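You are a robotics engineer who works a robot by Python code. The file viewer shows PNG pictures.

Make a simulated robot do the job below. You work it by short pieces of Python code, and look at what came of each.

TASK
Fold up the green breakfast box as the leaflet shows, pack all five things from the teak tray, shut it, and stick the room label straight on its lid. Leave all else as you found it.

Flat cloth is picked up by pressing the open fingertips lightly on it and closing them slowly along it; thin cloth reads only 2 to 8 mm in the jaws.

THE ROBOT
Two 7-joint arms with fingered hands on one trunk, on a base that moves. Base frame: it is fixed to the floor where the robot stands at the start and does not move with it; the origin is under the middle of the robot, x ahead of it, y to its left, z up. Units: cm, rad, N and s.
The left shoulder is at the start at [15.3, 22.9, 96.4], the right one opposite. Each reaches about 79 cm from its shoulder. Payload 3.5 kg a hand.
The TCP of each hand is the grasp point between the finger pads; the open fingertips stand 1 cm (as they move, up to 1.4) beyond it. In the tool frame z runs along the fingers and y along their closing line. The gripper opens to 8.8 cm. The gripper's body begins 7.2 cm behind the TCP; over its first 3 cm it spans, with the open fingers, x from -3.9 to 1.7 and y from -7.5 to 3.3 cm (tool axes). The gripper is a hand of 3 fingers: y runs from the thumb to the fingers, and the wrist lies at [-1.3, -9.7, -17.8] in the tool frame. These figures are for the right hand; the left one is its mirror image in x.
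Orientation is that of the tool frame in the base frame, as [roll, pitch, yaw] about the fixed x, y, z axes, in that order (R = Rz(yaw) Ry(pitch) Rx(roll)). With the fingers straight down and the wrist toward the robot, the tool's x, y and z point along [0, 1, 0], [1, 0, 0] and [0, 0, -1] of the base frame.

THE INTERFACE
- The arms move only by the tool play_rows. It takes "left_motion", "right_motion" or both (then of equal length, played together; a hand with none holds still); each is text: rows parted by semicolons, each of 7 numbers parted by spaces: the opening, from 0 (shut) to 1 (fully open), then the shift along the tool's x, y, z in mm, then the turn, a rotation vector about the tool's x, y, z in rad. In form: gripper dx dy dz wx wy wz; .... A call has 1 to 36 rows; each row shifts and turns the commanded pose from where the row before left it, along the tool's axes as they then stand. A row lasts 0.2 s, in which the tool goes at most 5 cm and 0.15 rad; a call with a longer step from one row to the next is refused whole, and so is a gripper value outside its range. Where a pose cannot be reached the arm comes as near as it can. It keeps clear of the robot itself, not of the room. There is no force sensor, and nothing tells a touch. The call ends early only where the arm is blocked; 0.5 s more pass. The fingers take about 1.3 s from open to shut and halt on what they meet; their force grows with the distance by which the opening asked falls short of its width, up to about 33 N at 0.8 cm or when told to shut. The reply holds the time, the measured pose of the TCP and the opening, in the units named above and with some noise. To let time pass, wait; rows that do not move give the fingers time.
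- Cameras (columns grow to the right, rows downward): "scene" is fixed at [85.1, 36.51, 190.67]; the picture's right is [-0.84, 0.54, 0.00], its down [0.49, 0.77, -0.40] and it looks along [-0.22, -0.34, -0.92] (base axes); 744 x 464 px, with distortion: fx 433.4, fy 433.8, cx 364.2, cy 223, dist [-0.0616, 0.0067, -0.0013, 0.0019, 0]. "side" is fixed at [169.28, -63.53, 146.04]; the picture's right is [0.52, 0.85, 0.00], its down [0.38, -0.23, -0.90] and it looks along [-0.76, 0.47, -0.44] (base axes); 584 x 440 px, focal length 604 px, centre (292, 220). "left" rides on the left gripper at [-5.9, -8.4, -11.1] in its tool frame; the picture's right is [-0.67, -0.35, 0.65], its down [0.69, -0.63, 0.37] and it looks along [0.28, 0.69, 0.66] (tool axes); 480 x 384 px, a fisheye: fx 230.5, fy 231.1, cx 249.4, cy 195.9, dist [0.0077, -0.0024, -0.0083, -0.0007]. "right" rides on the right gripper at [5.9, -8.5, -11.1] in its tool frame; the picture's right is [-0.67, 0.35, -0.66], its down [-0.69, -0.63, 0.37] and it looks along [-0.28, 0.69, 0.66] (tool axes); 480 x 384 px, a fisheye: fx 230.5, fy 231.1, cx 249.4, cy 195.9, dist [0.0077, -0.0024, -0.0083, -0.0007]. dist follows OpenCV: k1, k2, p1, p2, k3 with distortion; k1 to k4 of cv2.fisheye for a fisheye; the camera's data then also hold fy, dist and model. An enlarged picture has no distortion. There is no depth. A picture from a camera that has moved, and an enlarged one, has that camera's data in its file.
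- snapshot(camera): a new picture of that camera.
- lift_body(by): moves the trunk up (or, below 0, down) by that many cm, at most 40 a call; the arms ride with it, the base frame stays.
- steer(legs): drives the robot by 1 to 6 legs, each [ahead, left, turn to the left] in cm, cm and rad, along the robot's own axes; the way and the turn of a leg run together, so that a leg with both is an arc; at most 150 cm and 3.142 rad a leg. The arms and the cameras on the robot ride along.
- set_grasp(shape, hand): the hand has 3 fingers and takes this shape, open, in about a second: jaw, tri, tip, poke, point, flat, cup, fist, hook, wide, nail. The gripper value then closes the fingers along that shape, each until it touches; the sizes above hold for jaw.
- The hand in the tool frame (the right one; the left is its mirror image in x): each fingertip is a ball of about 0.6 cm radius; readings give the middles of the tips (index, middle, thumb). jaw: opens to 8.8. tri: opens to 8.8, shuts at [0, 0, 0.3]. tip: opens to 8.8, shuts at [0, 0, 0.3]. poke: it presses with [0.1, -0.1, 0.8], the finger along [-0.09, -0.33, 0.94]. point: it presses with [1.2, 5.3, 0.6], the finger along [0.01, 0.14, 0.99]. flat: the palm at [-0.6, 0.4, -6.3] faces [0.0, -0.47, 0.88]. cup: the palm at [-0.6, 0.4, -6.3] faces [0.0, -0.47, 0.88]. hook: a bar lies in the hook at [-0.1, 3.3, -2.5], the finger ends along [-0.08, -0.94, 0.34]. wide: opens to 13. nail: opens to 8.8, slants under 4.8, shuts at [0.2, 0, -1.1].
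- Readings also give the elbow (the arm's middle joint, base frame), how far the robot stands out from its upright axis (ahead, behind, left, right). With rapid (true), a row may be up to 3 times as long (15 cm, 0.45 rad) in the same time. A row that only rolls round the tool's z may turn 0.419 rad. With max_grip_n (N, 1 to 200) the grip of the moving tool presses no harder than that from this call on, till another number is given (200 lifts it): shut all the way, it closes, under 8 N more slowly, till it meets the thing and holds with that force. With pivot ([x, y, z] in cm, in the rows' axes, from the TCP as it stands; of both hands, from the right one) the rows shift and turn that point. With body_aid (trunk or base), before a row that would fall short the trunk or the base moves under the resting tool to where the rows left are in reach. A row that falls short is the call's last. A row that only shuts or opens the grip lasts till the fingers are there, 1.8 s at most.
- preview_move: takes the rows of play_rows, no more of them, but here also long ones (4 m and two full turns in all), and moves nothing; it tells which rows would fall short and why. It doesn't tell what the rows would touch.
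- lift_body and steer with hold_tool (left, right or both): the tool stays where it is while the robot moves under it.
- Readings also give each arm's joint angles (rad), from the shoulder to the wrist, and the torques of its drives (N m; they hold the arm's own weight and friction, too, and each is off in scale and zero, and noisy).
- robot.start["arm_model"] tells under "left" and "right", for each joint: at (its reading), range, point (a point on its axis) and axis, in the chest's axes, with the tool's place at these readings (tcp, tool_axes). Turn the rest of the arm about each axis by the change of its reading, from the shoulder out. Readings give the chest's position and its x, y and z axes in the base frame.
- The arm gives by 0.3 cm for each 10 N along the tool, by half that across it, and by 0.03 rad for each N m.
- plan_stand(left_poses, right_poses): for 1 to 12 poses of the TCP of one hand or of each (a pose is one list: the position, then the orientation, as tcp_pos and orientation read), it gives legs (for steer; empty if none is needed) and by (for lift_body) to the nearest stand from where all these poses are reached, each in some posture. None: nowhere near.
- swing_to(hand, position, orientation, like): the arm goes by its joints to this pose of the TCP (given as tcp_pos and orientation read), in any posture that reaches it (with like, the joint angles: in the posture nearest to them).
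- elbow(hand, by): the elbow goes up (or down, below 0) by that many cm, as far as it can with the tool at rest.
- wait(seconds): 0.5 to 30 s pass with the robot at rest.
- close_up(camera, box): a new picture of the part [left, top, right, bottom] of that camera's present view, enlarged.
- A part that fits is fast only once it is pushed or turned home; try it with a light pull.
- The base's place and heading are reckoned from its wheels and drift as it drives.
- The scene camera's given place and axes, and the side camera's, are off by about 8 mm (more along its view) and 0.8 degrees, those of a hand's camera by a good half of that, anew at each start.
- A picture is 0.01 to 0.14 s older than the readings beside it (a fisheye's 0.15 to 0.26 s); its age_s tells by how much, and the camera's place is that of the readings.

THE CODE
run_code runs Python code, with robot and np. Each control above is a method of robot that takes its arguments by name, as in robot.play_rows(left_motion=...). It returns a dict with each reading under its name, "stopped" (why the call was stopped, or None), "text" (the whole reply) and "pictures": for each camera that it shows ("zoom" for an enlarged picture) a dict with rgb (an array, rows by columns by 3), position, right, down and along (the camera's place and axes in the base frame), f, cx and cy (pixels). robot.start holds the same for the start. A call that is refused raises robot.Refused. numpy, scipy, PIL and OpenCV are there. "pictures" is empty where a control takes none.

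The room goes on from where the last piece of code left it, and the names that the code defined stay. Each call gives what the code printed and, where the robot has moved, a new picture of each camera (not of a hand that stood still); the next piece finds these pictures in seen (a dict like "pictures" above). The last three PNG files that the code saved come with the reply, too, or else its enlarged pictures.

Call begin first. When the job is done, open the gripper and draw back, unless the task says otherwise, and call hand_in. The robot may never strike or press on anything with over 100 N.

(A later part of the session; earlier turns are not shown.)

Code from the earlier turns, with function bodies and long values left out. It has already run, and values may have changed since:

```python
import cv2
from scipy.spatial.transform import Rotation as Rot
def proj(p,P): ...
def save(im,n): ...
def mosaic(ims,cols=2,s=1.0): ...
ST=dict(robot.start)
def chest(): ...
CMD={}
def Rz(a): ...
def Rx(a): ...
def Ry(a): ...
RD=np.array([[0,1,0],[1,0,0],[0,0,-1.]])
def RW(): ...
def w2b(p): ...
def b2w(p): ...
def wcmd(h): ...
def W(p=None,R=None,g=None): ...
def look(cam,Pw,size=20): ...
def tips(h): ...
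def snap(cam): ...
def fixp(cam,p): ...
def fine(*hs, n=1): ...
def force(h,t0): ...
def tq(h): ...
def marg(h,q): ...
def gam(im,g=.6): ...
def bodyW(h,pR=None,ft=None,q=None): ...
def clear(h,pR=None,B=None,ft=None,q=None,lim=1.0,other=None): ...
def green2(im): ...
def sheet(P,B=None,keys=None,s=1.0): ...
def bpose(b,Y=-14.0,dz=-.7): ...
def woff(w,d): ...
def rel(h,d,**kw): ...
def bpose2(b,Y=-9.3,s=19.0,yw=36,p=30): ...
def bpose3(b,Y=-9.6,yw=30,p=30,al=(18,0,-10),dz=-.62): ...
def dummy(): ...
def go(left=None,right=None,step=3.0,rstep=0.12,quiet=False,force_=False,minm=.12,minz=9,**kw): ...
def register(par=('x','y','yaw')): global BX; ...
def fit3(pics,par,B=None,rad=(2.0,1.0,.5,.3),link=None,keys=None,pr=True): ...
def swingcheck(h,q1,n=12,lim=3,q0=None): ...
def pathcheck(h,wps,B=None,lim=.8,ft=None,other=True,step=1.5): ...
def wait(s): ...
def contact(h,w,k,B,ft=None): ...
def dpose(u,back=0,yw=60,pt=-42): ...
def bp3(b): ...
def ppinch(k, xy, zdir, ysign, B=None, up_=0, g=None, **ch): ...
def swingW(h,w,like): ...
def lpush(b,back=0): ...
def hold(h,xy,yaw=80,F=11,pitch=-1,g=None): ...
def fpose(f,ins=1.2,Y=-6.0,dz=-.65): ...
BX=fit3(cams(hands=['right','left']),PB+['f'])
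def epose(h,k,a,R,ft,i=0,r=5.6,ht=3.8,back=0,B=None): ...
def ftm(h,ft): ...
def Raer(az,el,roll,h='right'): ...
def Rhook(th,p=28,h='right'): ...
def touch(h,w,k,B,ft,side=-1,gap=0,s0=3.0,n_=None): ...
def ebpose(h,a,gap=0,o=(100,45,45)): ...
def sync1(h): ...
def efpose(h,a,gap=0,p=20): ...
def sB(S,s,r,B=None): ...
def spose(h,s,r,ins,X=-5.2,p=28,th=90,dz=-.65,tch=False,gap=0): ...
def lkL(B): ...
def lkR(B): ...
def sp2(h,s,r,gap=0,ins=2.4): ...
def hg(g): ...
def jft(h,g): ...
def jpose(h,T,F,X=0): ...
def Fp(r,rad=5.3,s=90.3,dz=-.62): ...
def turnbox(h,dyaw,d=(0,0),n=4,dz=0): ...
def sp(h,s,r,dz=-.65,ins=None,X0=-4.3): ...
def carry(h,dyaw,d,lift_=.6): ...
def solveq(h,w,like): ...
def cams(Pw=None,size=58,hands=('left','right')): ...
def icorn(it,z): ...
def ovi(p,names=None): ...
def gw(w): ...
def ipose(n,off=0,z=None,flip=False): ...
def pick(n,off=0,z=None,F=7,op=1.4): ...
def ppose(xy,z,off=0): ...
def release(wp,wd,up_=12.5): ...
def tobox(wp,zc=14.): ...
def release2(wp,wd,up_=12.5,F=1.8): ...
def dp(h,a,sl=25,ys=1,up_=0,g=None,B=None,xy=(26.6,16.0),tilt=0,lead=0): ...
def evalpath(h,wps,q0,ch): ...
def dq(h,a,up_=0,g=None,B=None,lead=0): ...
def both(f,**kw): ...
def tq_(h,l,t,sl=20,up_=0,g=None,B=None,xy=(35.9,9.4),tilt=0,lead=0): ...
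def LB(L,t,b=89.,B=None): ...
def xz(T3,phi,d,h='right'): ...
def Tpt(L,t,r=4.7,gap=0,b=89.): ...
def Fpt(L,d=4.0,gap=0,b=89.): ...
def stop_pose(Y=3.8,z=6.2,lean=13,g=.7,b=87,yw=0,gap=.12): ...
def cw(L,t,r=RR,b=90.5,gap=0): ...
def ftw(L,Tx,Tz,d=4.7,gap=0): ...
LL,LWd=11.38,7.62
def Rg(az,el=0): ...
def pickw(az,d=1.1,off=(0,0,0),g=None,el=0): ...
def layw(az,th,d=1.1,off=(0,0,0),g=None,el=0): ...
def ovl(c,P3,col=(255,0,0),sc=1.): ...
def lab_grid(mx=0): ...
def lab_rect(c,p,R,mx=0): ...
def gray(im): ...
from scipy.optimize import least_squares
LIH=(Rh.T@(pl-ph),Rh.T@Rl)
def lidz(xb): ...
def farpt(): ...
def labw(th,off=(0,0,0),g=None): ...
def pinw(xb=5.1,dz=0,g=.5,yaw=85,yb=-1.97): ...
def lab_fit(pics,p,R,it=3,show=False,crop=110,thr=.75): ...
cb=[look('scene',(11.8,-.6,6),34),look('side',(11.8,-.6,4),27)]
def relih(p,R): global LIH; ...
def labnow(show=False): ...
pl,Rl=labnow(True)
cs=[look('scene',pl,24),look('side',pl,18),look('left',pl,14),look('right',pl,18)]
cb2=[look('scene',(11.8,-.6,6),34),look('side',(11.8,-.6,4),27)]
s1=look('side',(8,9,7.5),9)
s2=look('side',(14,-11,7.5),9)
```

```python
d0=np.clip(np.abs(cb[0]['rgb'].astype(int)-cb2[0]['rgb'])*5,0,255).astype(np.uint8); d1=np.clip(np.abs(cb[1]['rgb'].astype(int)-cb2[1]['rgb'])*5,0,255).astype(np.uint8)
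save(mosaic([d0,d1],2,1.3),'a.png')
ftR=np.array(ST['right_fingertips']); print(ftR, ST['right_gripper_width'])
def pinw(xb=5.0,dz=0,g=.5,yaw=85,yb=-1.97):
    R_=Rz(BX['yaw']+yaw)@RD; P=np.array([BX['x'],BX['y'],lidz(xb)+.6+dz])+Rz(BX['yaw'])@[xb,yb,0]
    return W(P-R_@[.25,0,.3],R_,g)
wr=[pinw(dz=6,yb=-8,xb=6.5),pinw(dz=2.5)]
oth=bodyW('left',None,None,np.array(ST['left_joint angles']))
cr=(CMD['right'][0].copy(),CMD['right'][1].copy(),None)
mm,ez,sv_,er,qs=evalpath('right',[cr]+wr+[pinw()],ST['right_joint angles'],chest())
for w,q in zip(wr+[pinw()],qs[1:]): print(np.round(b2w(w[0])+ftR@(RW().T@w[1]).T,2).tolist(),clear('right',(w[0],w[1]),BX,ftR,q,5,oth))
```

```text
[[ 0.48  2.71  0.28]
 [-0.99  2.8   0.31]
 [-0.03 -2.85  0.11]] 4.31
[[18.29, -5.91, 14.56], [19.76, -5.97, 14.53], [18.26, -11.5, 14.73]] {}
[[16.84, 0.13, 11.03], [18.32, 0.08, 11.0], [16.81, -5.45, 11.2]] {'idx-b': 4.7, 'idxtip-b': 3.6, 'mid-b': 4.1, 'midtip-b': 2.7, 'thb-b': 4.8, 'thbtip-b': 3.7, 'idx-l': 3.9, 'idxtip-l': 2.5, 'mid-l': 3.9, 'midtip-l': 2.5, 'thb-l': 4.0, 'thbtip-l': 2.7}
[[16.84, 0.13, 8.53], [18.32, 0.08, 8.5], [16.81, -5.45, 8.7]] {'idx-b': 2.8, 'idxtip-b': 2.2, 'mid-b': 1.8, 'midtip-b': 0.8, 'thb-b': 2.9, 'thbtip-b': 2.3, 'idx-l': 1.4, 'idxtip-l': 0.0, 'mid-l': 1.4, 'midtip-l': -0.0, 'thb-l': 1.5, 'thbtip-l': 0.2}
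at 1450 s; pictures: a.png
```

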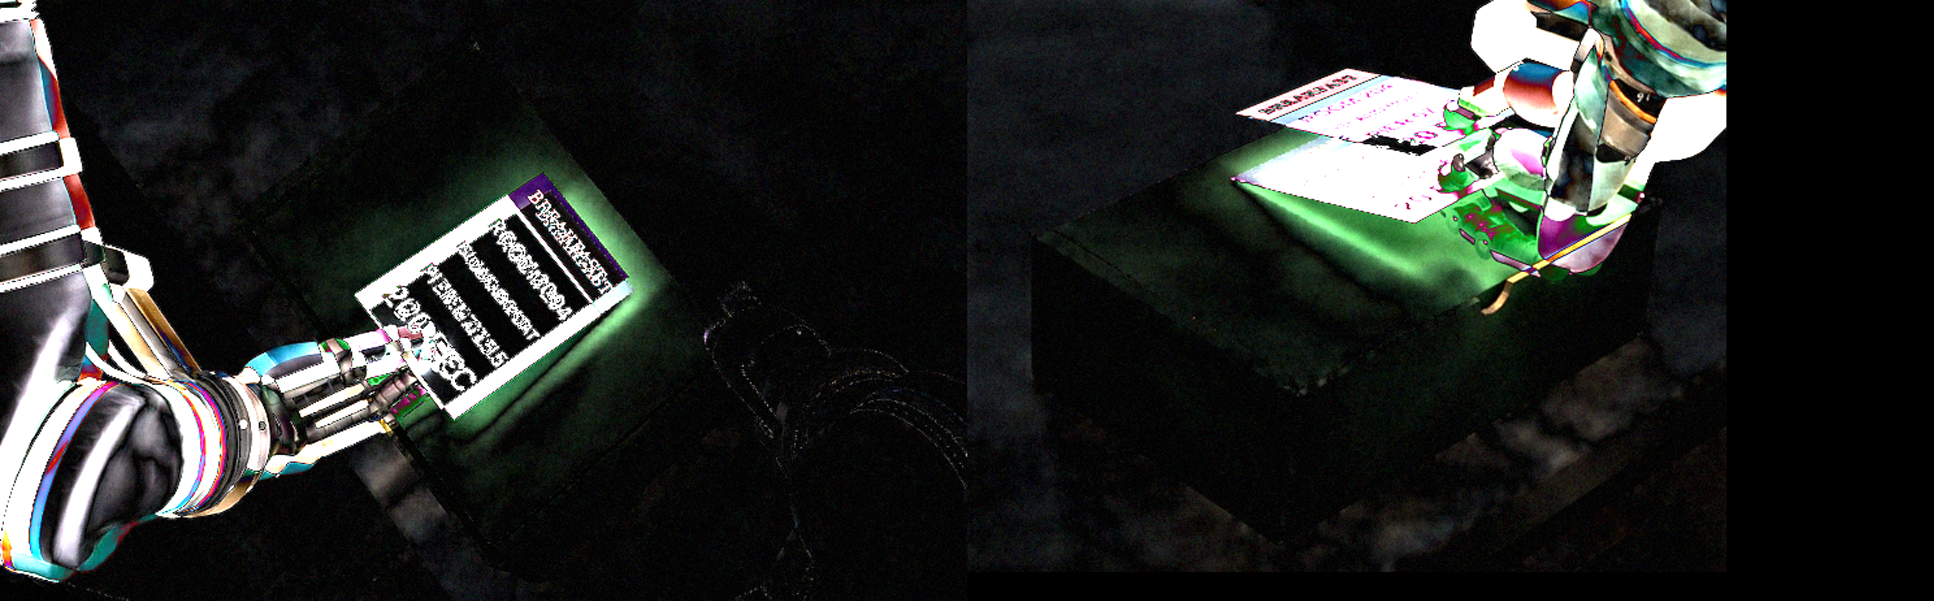

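```python
def pinw(xb=5.0,z=8.8,g=.5,yaw=85,yb=-1.97,lean=-5):
    R_=Rz(BX['yaw'])@Ry(lean)@Rx(1.8)@Rz(yaw)@RD; P=np.array([BX['x'],BX['y'],z])+Rz(BX['yaw'])@[xb,yb,0]
    return W(P-R_@((ftR[0]+ftR[2])/2),R_,g)
wr=[pinw(z=14.5,yb=-8,xb=6.5),pinw(z=10.0)]
mm,ez,sv_,er,qs=evalpath('right',[cr]+wr+[pinw()],ST['right_joint angles'],chest())
for w,q in zip(wr+[pinw()],qs[1:]): print(np.round(b2w(w[0])+ftR@(RW().T@w[1]).T,2).tolist(),{k:v for k,v in clear('right',(w[0],w[1]),BX,ftR,q,7,oth).items() if 'other' in k})
go(right=wr,step=1.5,quiet=True); fine('right')
print(np.round(tips('right'),2))
cs=[look('scene',pl,24),look('side',pl,18),look('left',(16,-2.5,8),12),look('right',(15,-2.5,8),14)]
save(mosaic([c['rgb'] for c in cs],2,1.0),'a.png')
```

```text
[[18.27, -5.84, 14.5], [19.74, -5.89, 14.6], [18.24, -11.42, 14.5]] {}
[[16.83, 0.21, 10.0], [18.29, 0.15, 10.1], [16.8, -5.38, 10.0]] {}
[[16.83, 0.21, 8.8], [18.29, 0.15, 8.9], [16.8, -5.38, 8.8]] {}
[[16.96  0.14 10.12]
 [18.43  0.09 10.22]
 [16.94 -5.45 10.12]]
at 1454 s; pictures: scene, right, side, a.png
```

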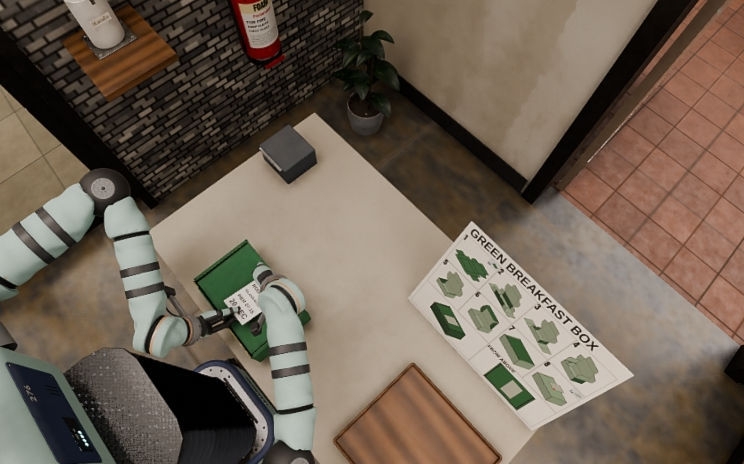

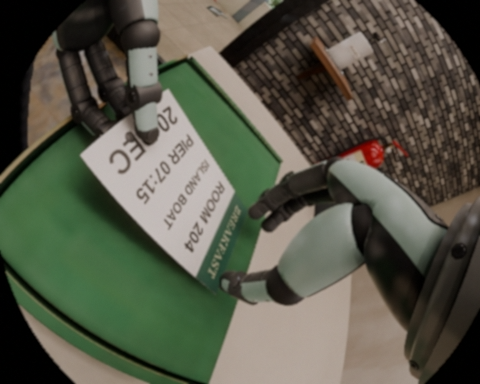

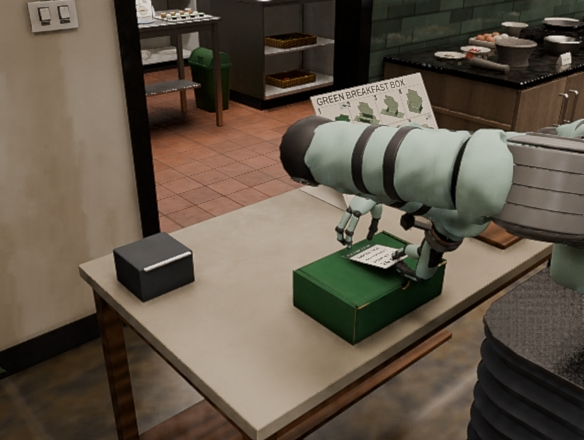

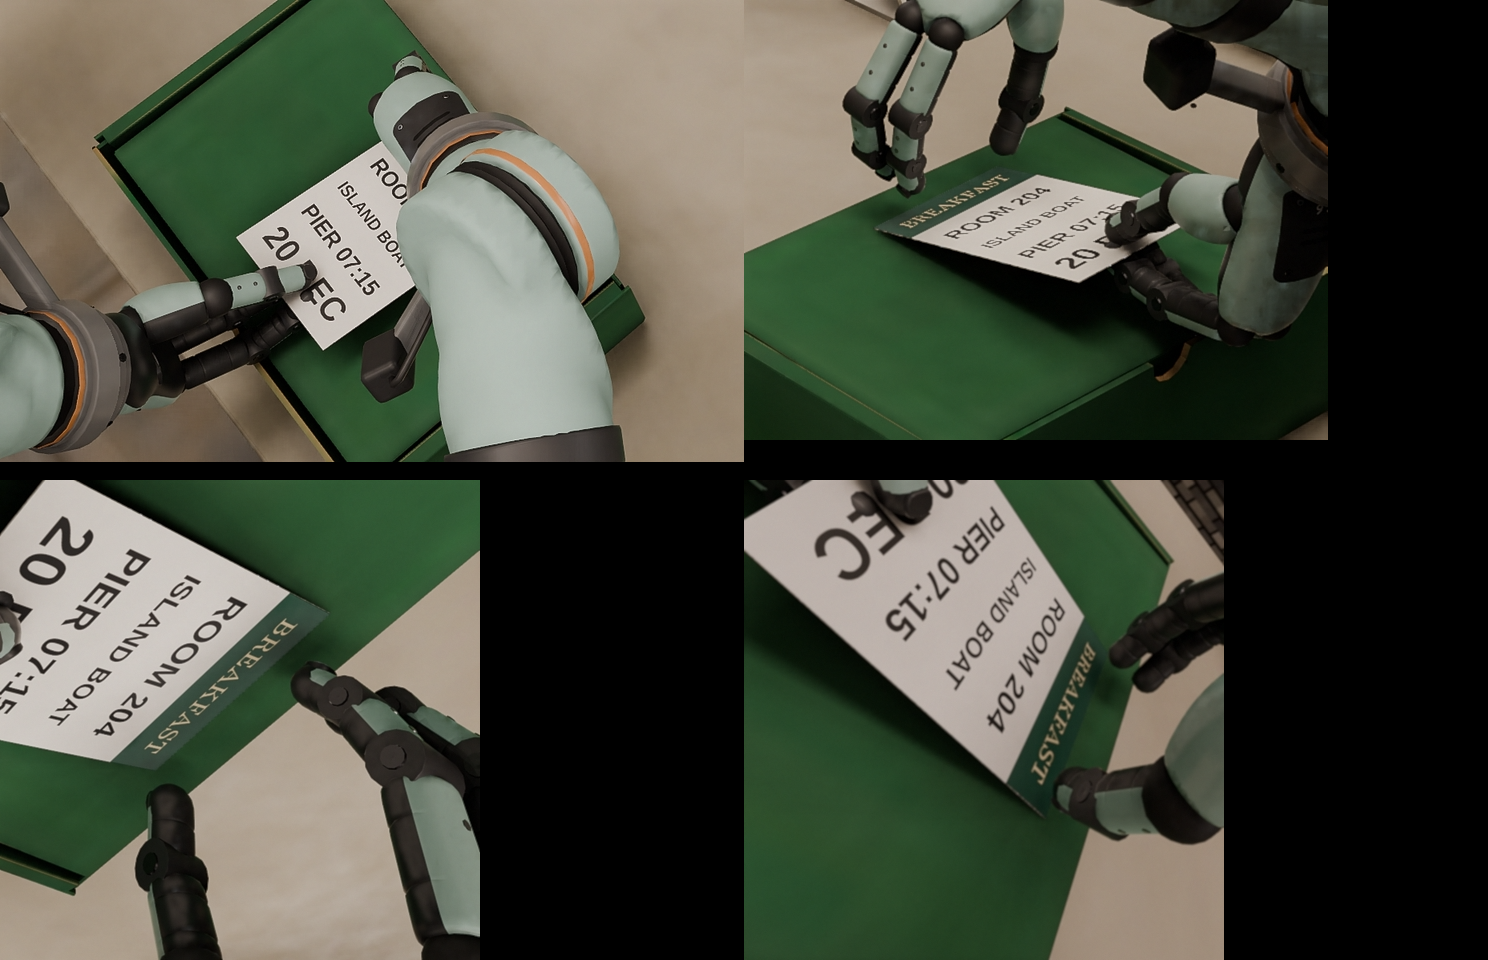

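```python
go(right=pinw(z=9.15,xb=4.9),step=.5,quiet=True); t0R=tq('right'); print(np.round(tips('right'),2).tolist())
for z in (8.9,8.7,8.55):
    go(right=pinw(z=z,xb=4.9),step=.5,quiet=True); print(z,np.round(tips('right'),2).tolist(),np.round(force('right',t0R),1),np.round(ST['right_fingertips'],2)[:,1])
print(np.round(tips('left'),2),np.round(ST['left_fingertips'],2))
cs=[look('scene',pl,24),look('side',pl,18),look('left',(13,-2.5,8),14),look('right',(13,-2.5,8),16)]
pl2,Rl2=lab_fit(cs[1:],pl,Rl)
save(mosaic([c['rgb'] for c in cs],2,1.0),'a.png')
```

```text
[[16.87, 0.22, 9.2], [18.33, 0.17, 9.3], [16.84, -5.37, 9.2]]
8.9 [[16.81, 0.27, 9.11], [18.28, 0.22, 9.21], [16.79, -5.32, 9.11]] [-0.1 -0.7  3.2] [ 2.71  2.8  -2.85]
8.7 [[16.87, 0.31, 9.02], [18.34, 0.25, 9.12], [16.84, -5.33, 8.81]] [-0.   1.2  6.3] [ 2.71  2.8  -2.91]
8.55 [[16.85, 0.28, 9.09], [18.32, 0.23, 9.19], [16.92, -5.37, 8.92]] [-0.3  0.1  8.9] [ 2.71  2.8  -2.91]
[[ 7.65 -1.75  9.8 ]
 [ 7.38 -3.    9.7 ]
 [ 7.77 -2.16 10.65]] [[-0.39  0.42  0.35]
 [ 0.88  0.58  0.32]
 [ 0.02 -0.43  0.23]]
label [12.02 -2.48  9.32] roll/pitch/yaw [-0.38 13.37 -2.41] rms 0.150 [('side', 0.9), ('left', 0.96), ('right', 0.88)] far [17.55 -2.72  8.01]
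at 1456 s; pictures: scene, right, side, a.png
```

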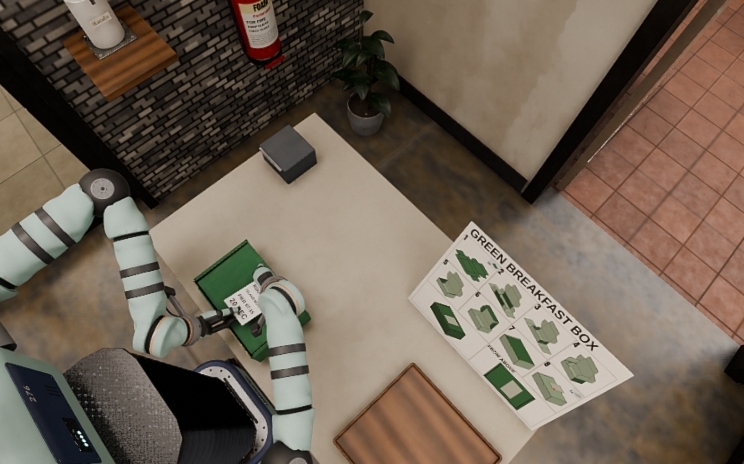

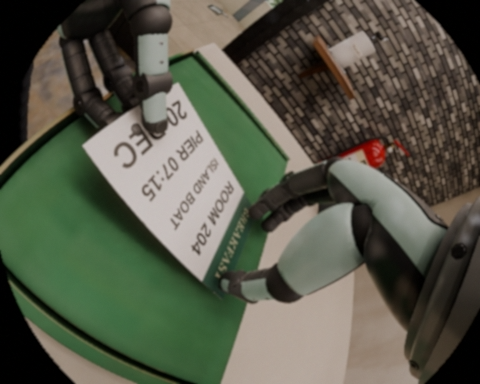

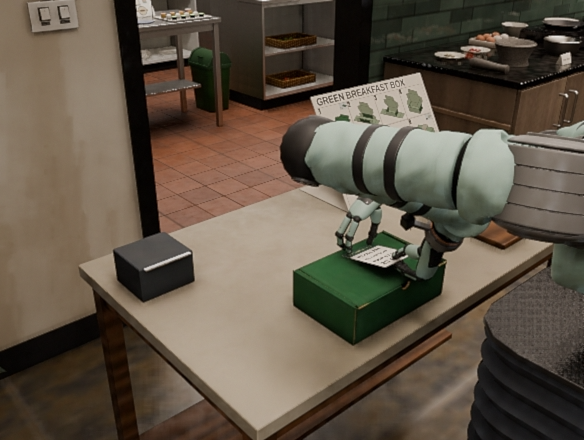

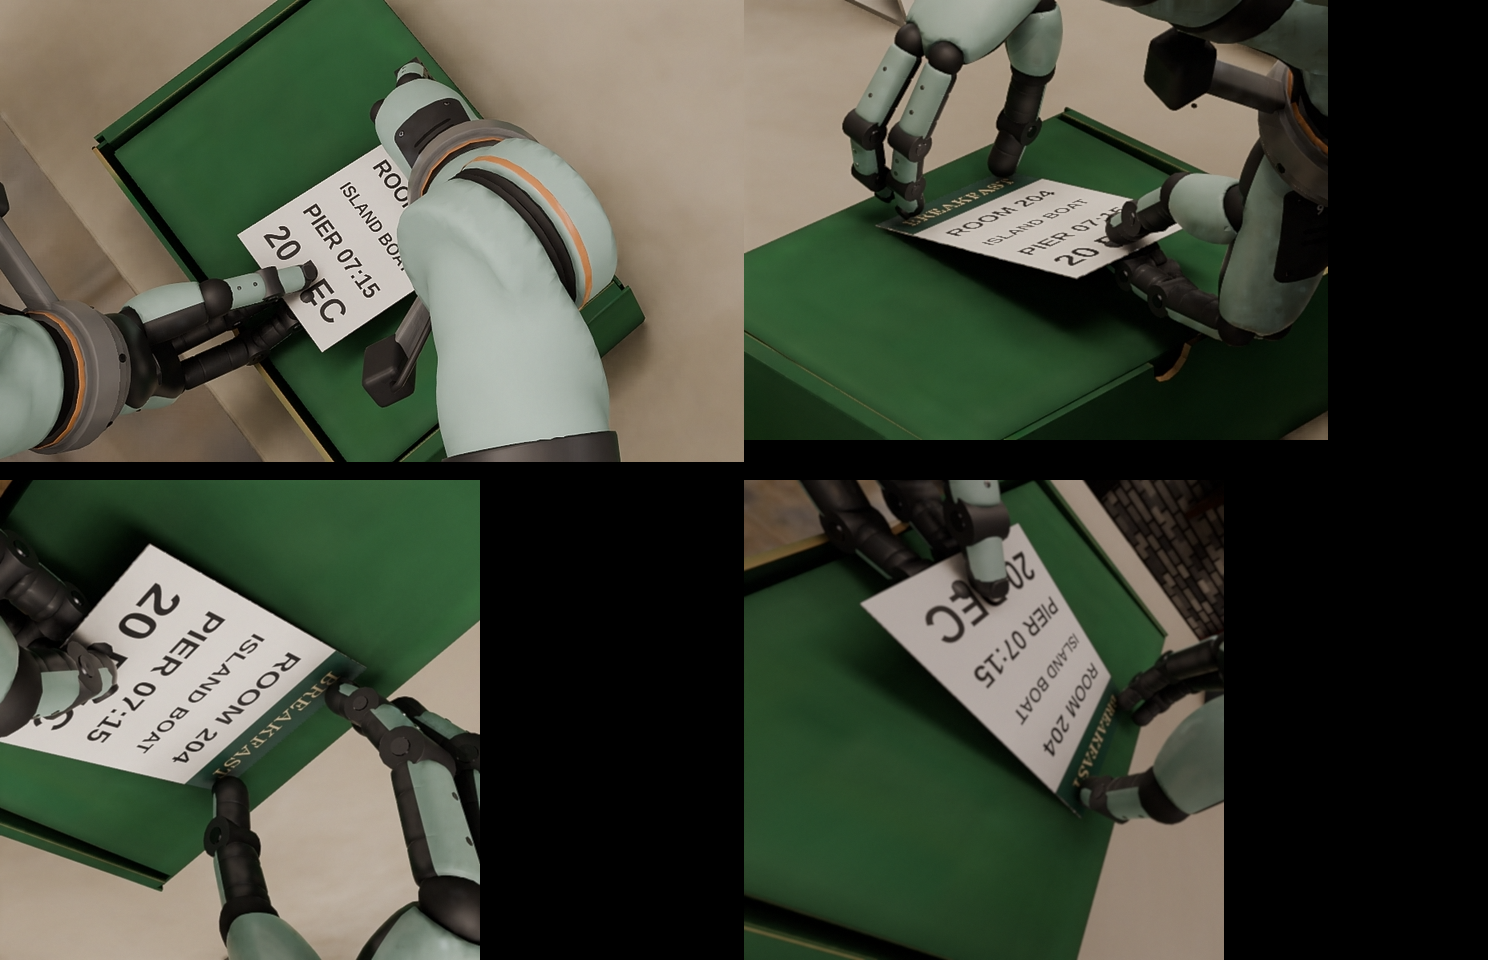

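```python
s1=look('side',(12.5,0,9),10); s2=look('scene',(11,-2.5,9),14)
def ovlab(c,p,R,sc):
    im=cv2.resize(gam(c['rgb']),None,fx=sc,fy=sc,interpolation=cv2.INTER_CUBIC).copy()
    P=p+np.array([[-LL/2,LWd/2,0],[-LL/2,-LWd/2,0],[LL/2,-LWd/2,0],[LL/2,LWd/2,0]])@R.T
    Q=np.vstack([np.linspace(P[i],P[(i+1)%4],12) for i in range(4)])
    for u in proj(c,w2b(Q)): cv2.circle(im,(int(round((u[0]+.5)*sc-.5)),int(round((u[1]+.5)*sc-.5))),2,(255,0,0),-1)
    return im
save(ovlab(s1,pl,Rl,2.4),'a.png'); save(ovlab(s2,pl,Rl,2),'b.png')
```

```text
at 1456 s; pictures: a.png, b.png
```

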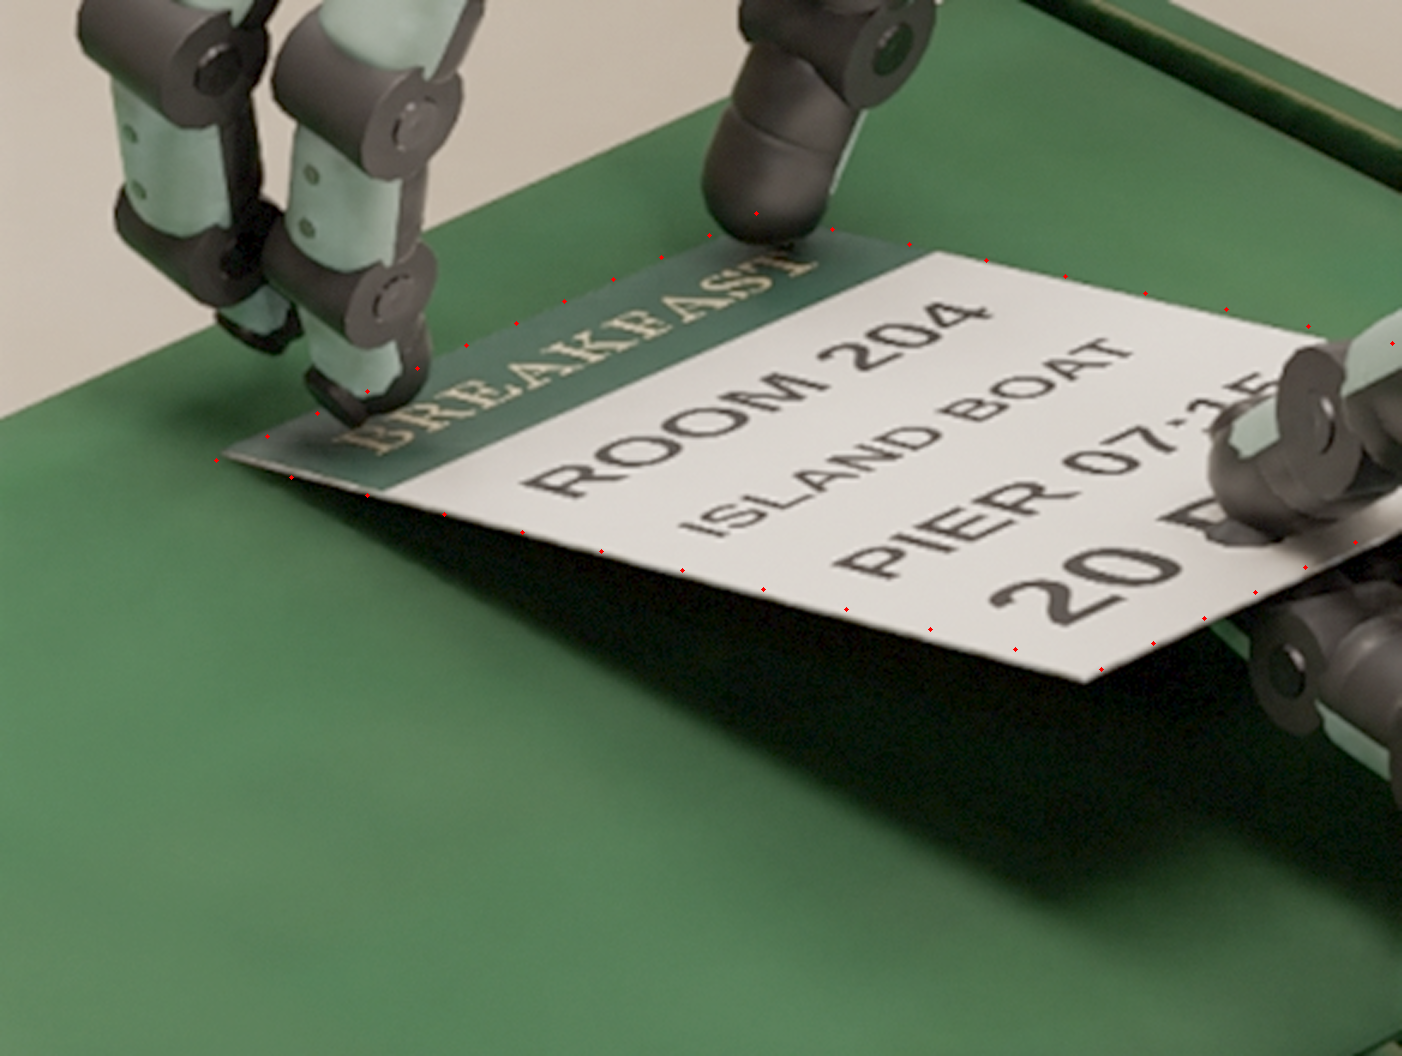

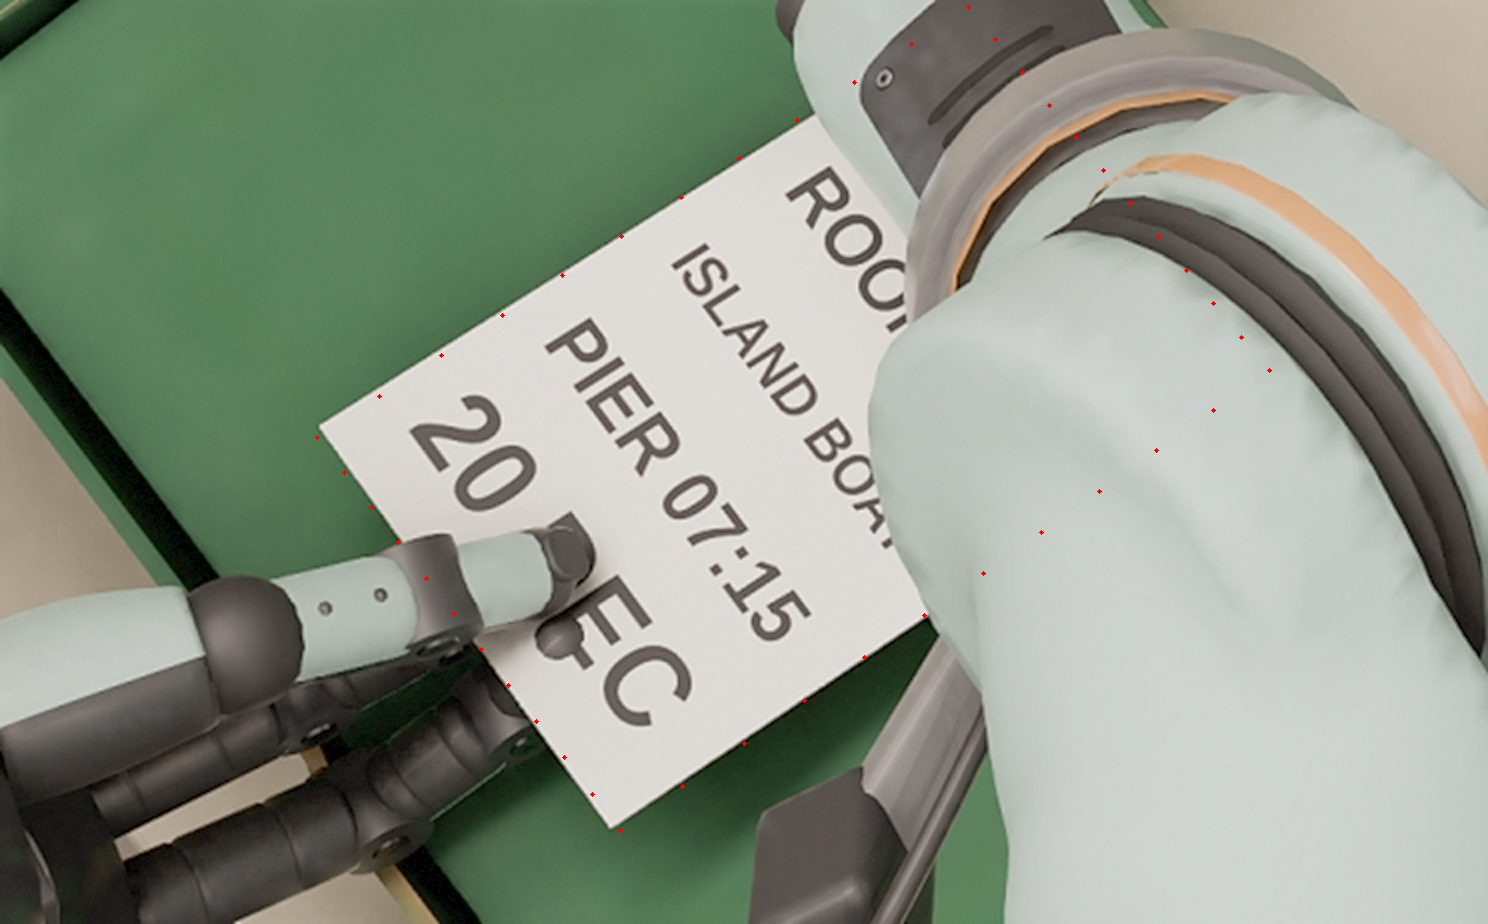

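```python
yb_=LL/2-67/30.
def fitpts(obs,p,R):
    def res(x):
        R_=Rot.from_rotvec(x[3:]).as_matrix()@R; out=[]
        for c,sc,l,uv in obs:
            P=w2b(p+x[:3]+R_@np.array([l[0],l[1],0.])); out+=list((proj(c,P)[0]-((np.array(uv)+.5)/sc-.5))*np.linalg.norm(P-c['position'])/c['f'])
        return out
    s=least_squares(res,np.zeros(6)); p=p+s.x[:3]; R=Rot.from_rotvec(s.x[3:]).as_matrix()@R
    print('label',np.round(p,2),np.round(Rot.from_matrix(R).as_euler('xyz',degrees=True),2),'rms %.3f'%np.sqrt(np.mean(s.fun**2)),'far',np.round(p+R@[LL/2,0,0],2)); return p,R
pl2,Rl2=fitpts([(s2,2,(-LL/2,LWd/2),(319,427)),(s2,2,(-LL/2,-LWd/2),(611,829)),(s1,2.4,(-LL/2,LWd/2),(1086,683)),(s1,2.4,(LL/2,LWd/2),(222,456)),(s1,2.4,(yb_,LWd/2),(383,495)),(s1,2.4,(yb_,-LWd/2),(938,251))],pl,Rl)
for t in tips('right'): print(np.round(Rl2.T@(t-pl2),2))
for t in tips('left'): print(np.round(Rl2.T@(t-pl2),2))
```

```text
label [12.05 -2.52  9.26] [-0.37 13.25 -2.03] rms 0.015 far [17.58 -2.72  7.95]
[4.61 2.97 0.94]
[6.02 2.96 1.37]
[ 4.91 -2.67  0.8 ]
[-4.43  0.62 -0.48]
[-4.62 -0.64 -0.64]
[-4.49  0.21  0.38]
at 1456 s; pictures: none, as the robot has not moved
```

```python
def rotabout(h,P,Rr,off=(0,0,0),g=None):
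    p,R=wcmd(h); P=np.array(P,float); return W(P+Rr@(p-P)+np.array(off),Rr@R,g)
go(left=rotabout('left',(16.9,-5.3,8),Rz(1.5)),step=.2,rstep=.015,quiet=True); wait(.6)
def measure():
    s1=look('side',(12.5,0,9),10); s2=look('scene',(11,-2.5,9),14); return s1,s2
s1,s2=measure()
Rt=Rz(-.55)@Ry(13.3); pt=np.array([17.58,-2.65,7.97])-Rt@[LL/2,0,0]
save(ovlab(s1,pt,Rt,2.4),'a.png'); save(ovlab(s2,pt,Rt,2),'b.png'); print(np.round(tips('left'),2),np.round(tips('right'),2),force('right',t0R))
```

```text
[[ 7.37 -1.99  9.88]
 [ 7.13 -3.25  9.77]
 [ 7.5  -2.4  10.73]] [[16.89  0.26  8.85]
 [18.36  0.21  8.96]
 [16.84 -5.41  8.79]] [2.58 0.32 7.37]
at 1457 s; pictures: scene, side, a.png, b.png
```

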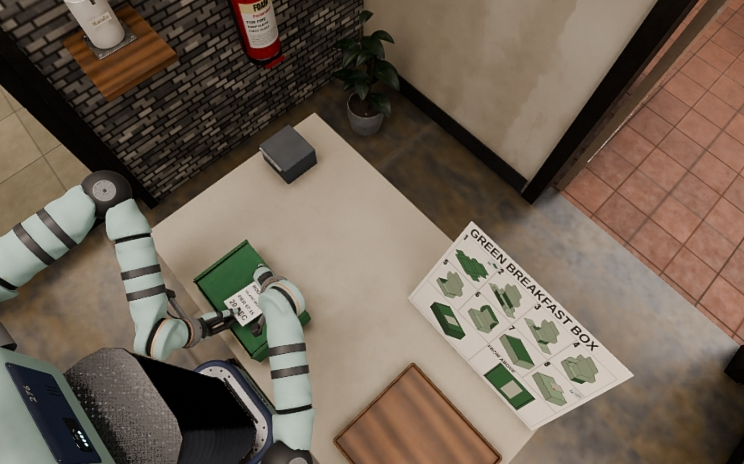

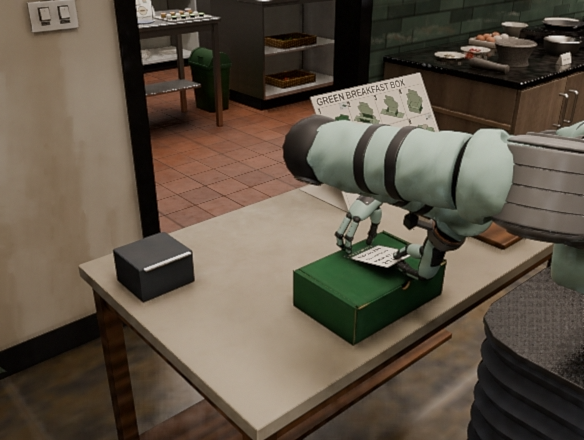

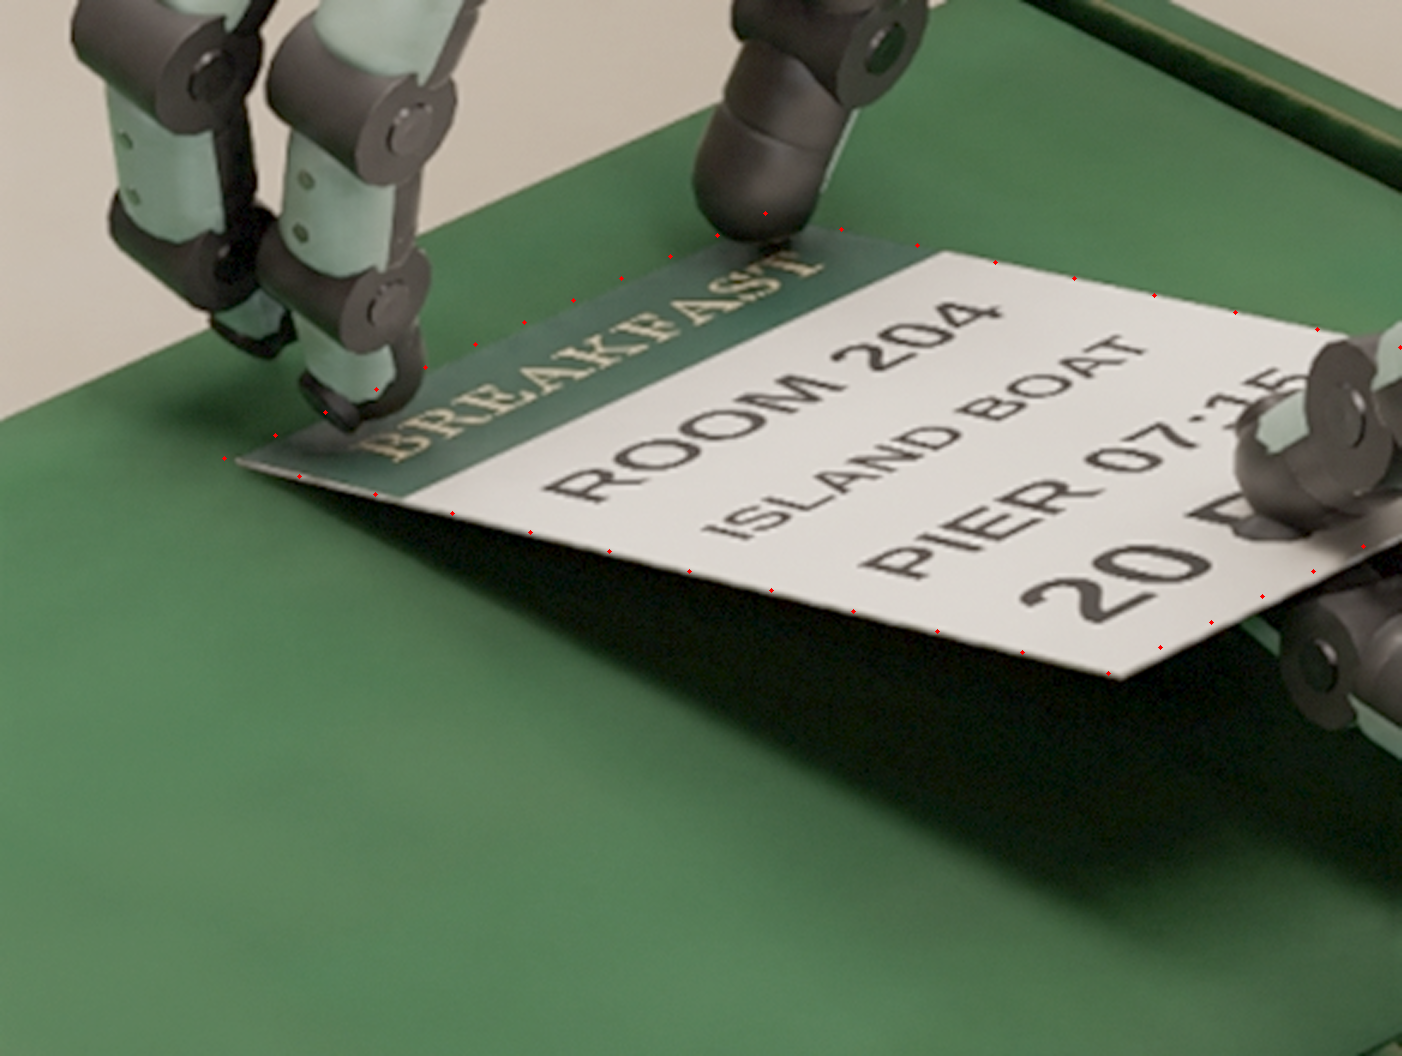

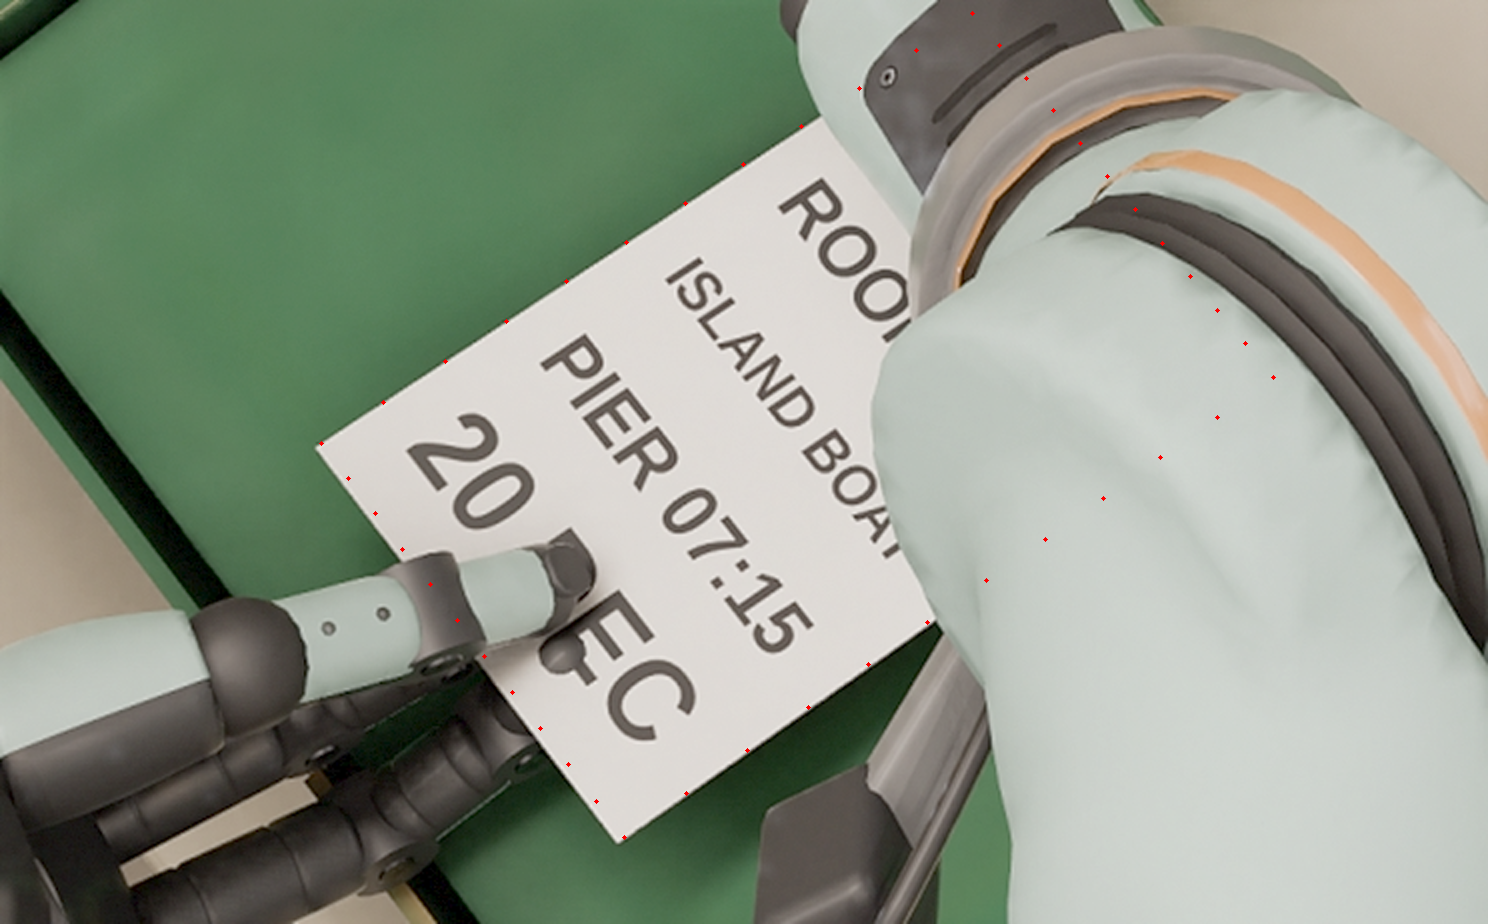

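```python
go(right=rotabout('right',tips('right')[2],Rx(-1.2),off=(-.12,0,0)),step=.2,rstep=.015,quiet=True)
print(np.round(tips('right'),2).tolist(),force('right',t0R))
pL0,RL0=wcmd('left'); Fc0=pL0+RL0@np.array(ST['left_fingertips'])[:2].mean(0); print(Fc0,tips('left')[:2].mean(0))
def relw(th,g,x,z):
    R_=Rz(BX['yaw'])@Ry(th)@Rz(-BX['yaw'])@RL0; ft=jft('left',g)
    return W(np.array([x,Fc0[1],z])-R_@ft[:2].mean(0),R_,g)
REL=[(4,.08,Fc0[0],Fc0[2]-.1),(12,.15,Fc0[0]-.05,9.55),(20,.22,7.0,9.1),(27,.25,6.7,8.65),(27,.25,6.0,8.5),(27,.25,5.2,8.55),(27,.25,4.2,9.0),(25,.25,3.5,12)]
wrel=[relw(*r) for r in REL]
oth=bodyW('right',None,None,np.array(ST['right_joint angles'])); cl=(CMD['left'][0].copy(),CMD['left'][1].copy(),None)
mm,ez,sv_,er,qs=evalpath('left',[cl]+wrel,ST['left_joint angles'],chest())
for r,w,q in zip(REL,wrel,qs[1:]):
    cc=clear('left',(w[0],w[1]),BX,jft('left',r[1]),q,6,oth); print(np.round(r,2),np.round(marg('left',q),2),{k:v for k,v in cc.items() if v<.9 or 'other' in k})
```

```text
[[16.86, 0.19, 8.88], [18.33, 0.15, 8.98], [16.82, -5.48, 8.93]] [4.99 2.22 6.84]
[ 7.42 -2.77  9.8 ] [ 7.32 -2.64  9.8 ]
[4.   0.08 7.42 9.7 ] [0.37 4.  ] {'idx-f': 0.3, 'mid-f': 0.7, 'idx-l': 0.5, 'idx-t': 0.5}
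[12.    0.15  7.37  9.55] [0.42 4.  ] {'idx-f': 0.6}
[20.    0.22  7.    9.1 ] [0.49 4.  ] {'idx-f': 0.7, 'idx-l': 0.7, 'idxtip-l': 0.7, 'midtip-l': 0.8, 'flange-other': 5.7}
[27.    0.25  6.7   8.65] [0.56 4.  ] {'idx-f': 0.7, 'idx-l': 0.5, 'idxtip-l': 0.3, 'mid-l': 0.8, 'midtip-l': 0.4, 'idx-t': 0.8, 'thb-other': 5.9, 'flange-other': 4.9}
[27.    0.25  6.    8.5 ] [0.54 4.  ] {'idx-f': 0.4, 'mid-f': 0.5, 'idx-l': 0.4, 'idxtip-l': 0.2, 'mid-l': 0.6, 'midtip-l': 0.3, 'idx-t': 0.4, 'mid-t': 0.6, 'flange-other': 5.2}
[27.    0.25  5.2   8.55] [0.51 4.  ] {'idx-f': 0.2, 'mid-f': 0.4, 'idx-l': 0.6, 'idxtip-l': 0.2, 'mid-l': 0.8, 'midtip-l': 0.3, 'idx-t': 0.6, 'idxtip-t': 0.7, 'mid-t': 0.8, 'midtip-t': 0.7, 'flange-other': 5.7}
[27.    0.25  4.2   9.  ] [0.47 4.  ] {'idxtip-f': 0.6, 'midtip-f': 0.6, 'idxtip-l': 0.7, 'midtip-l': 0.8, 'idxtip-t': 0.7, 'midtip-t': 0.8}
[25.    0.25  3.5  12.  ] [0.39 4.  ] {}
at 1458 s; pictures: scene, side
```

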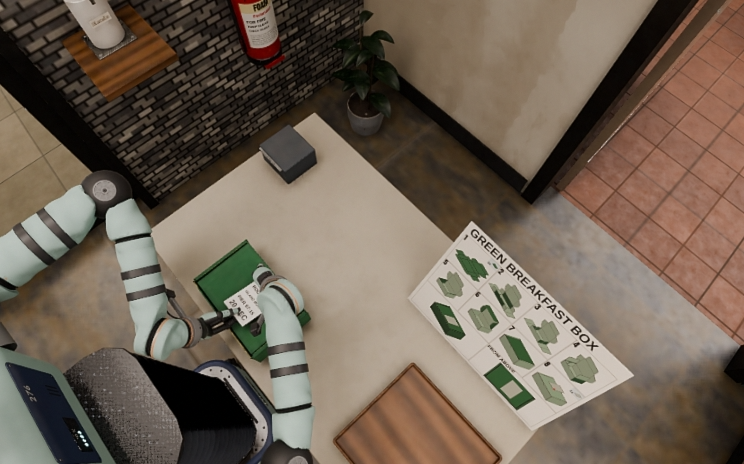

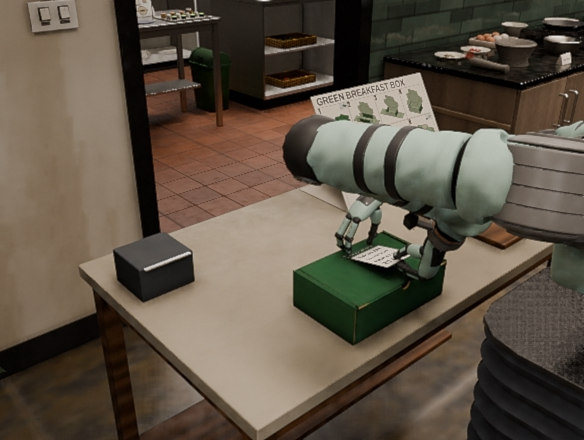

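```python
for w in wrel[:3]:
    go(left=w,step=.25,rstep=.03,quiet=True); print(np.round(tips('left'),2).tolist(),np.round(tips('right')[:,2],2),np.round(force('right',t0R),1))
s1,s2=measure()
def labT(th,far=(17.5,-2.6,7.97)): R_=Rz(-.55)@Ry(th); return np.array(far)-R_@[LL/2,0,0],R_
save(ovlab(s1,*labT(9.5),2),'a.png'); save(ovlab(s2,*labT(9.5),1.6),'b.png')
```

```text
[[7.37, -2.07, 9.67], [7.25, -3.44, 9.69], [8.02, -2.54, 11.43]] [8.89 9.   8.85] [4.2 1.2 7.3]
[[7.48, -2.09, 9.57], [7.22, -3.48, 9.69], [8.72, -2.61, 11.95]] [8.87 9.01 8.86] [3.5 0.6 8. ]
[[7.17, -2.0, 8.96], [6.95, -3.44, 9.09], [9.0, -2.6, 11.61]] [8.77 8.84 8.7 ] [ 1.7 -0.2  6.2]
at 1462 s; pictures: scene, left, side, a.png, b.png
```

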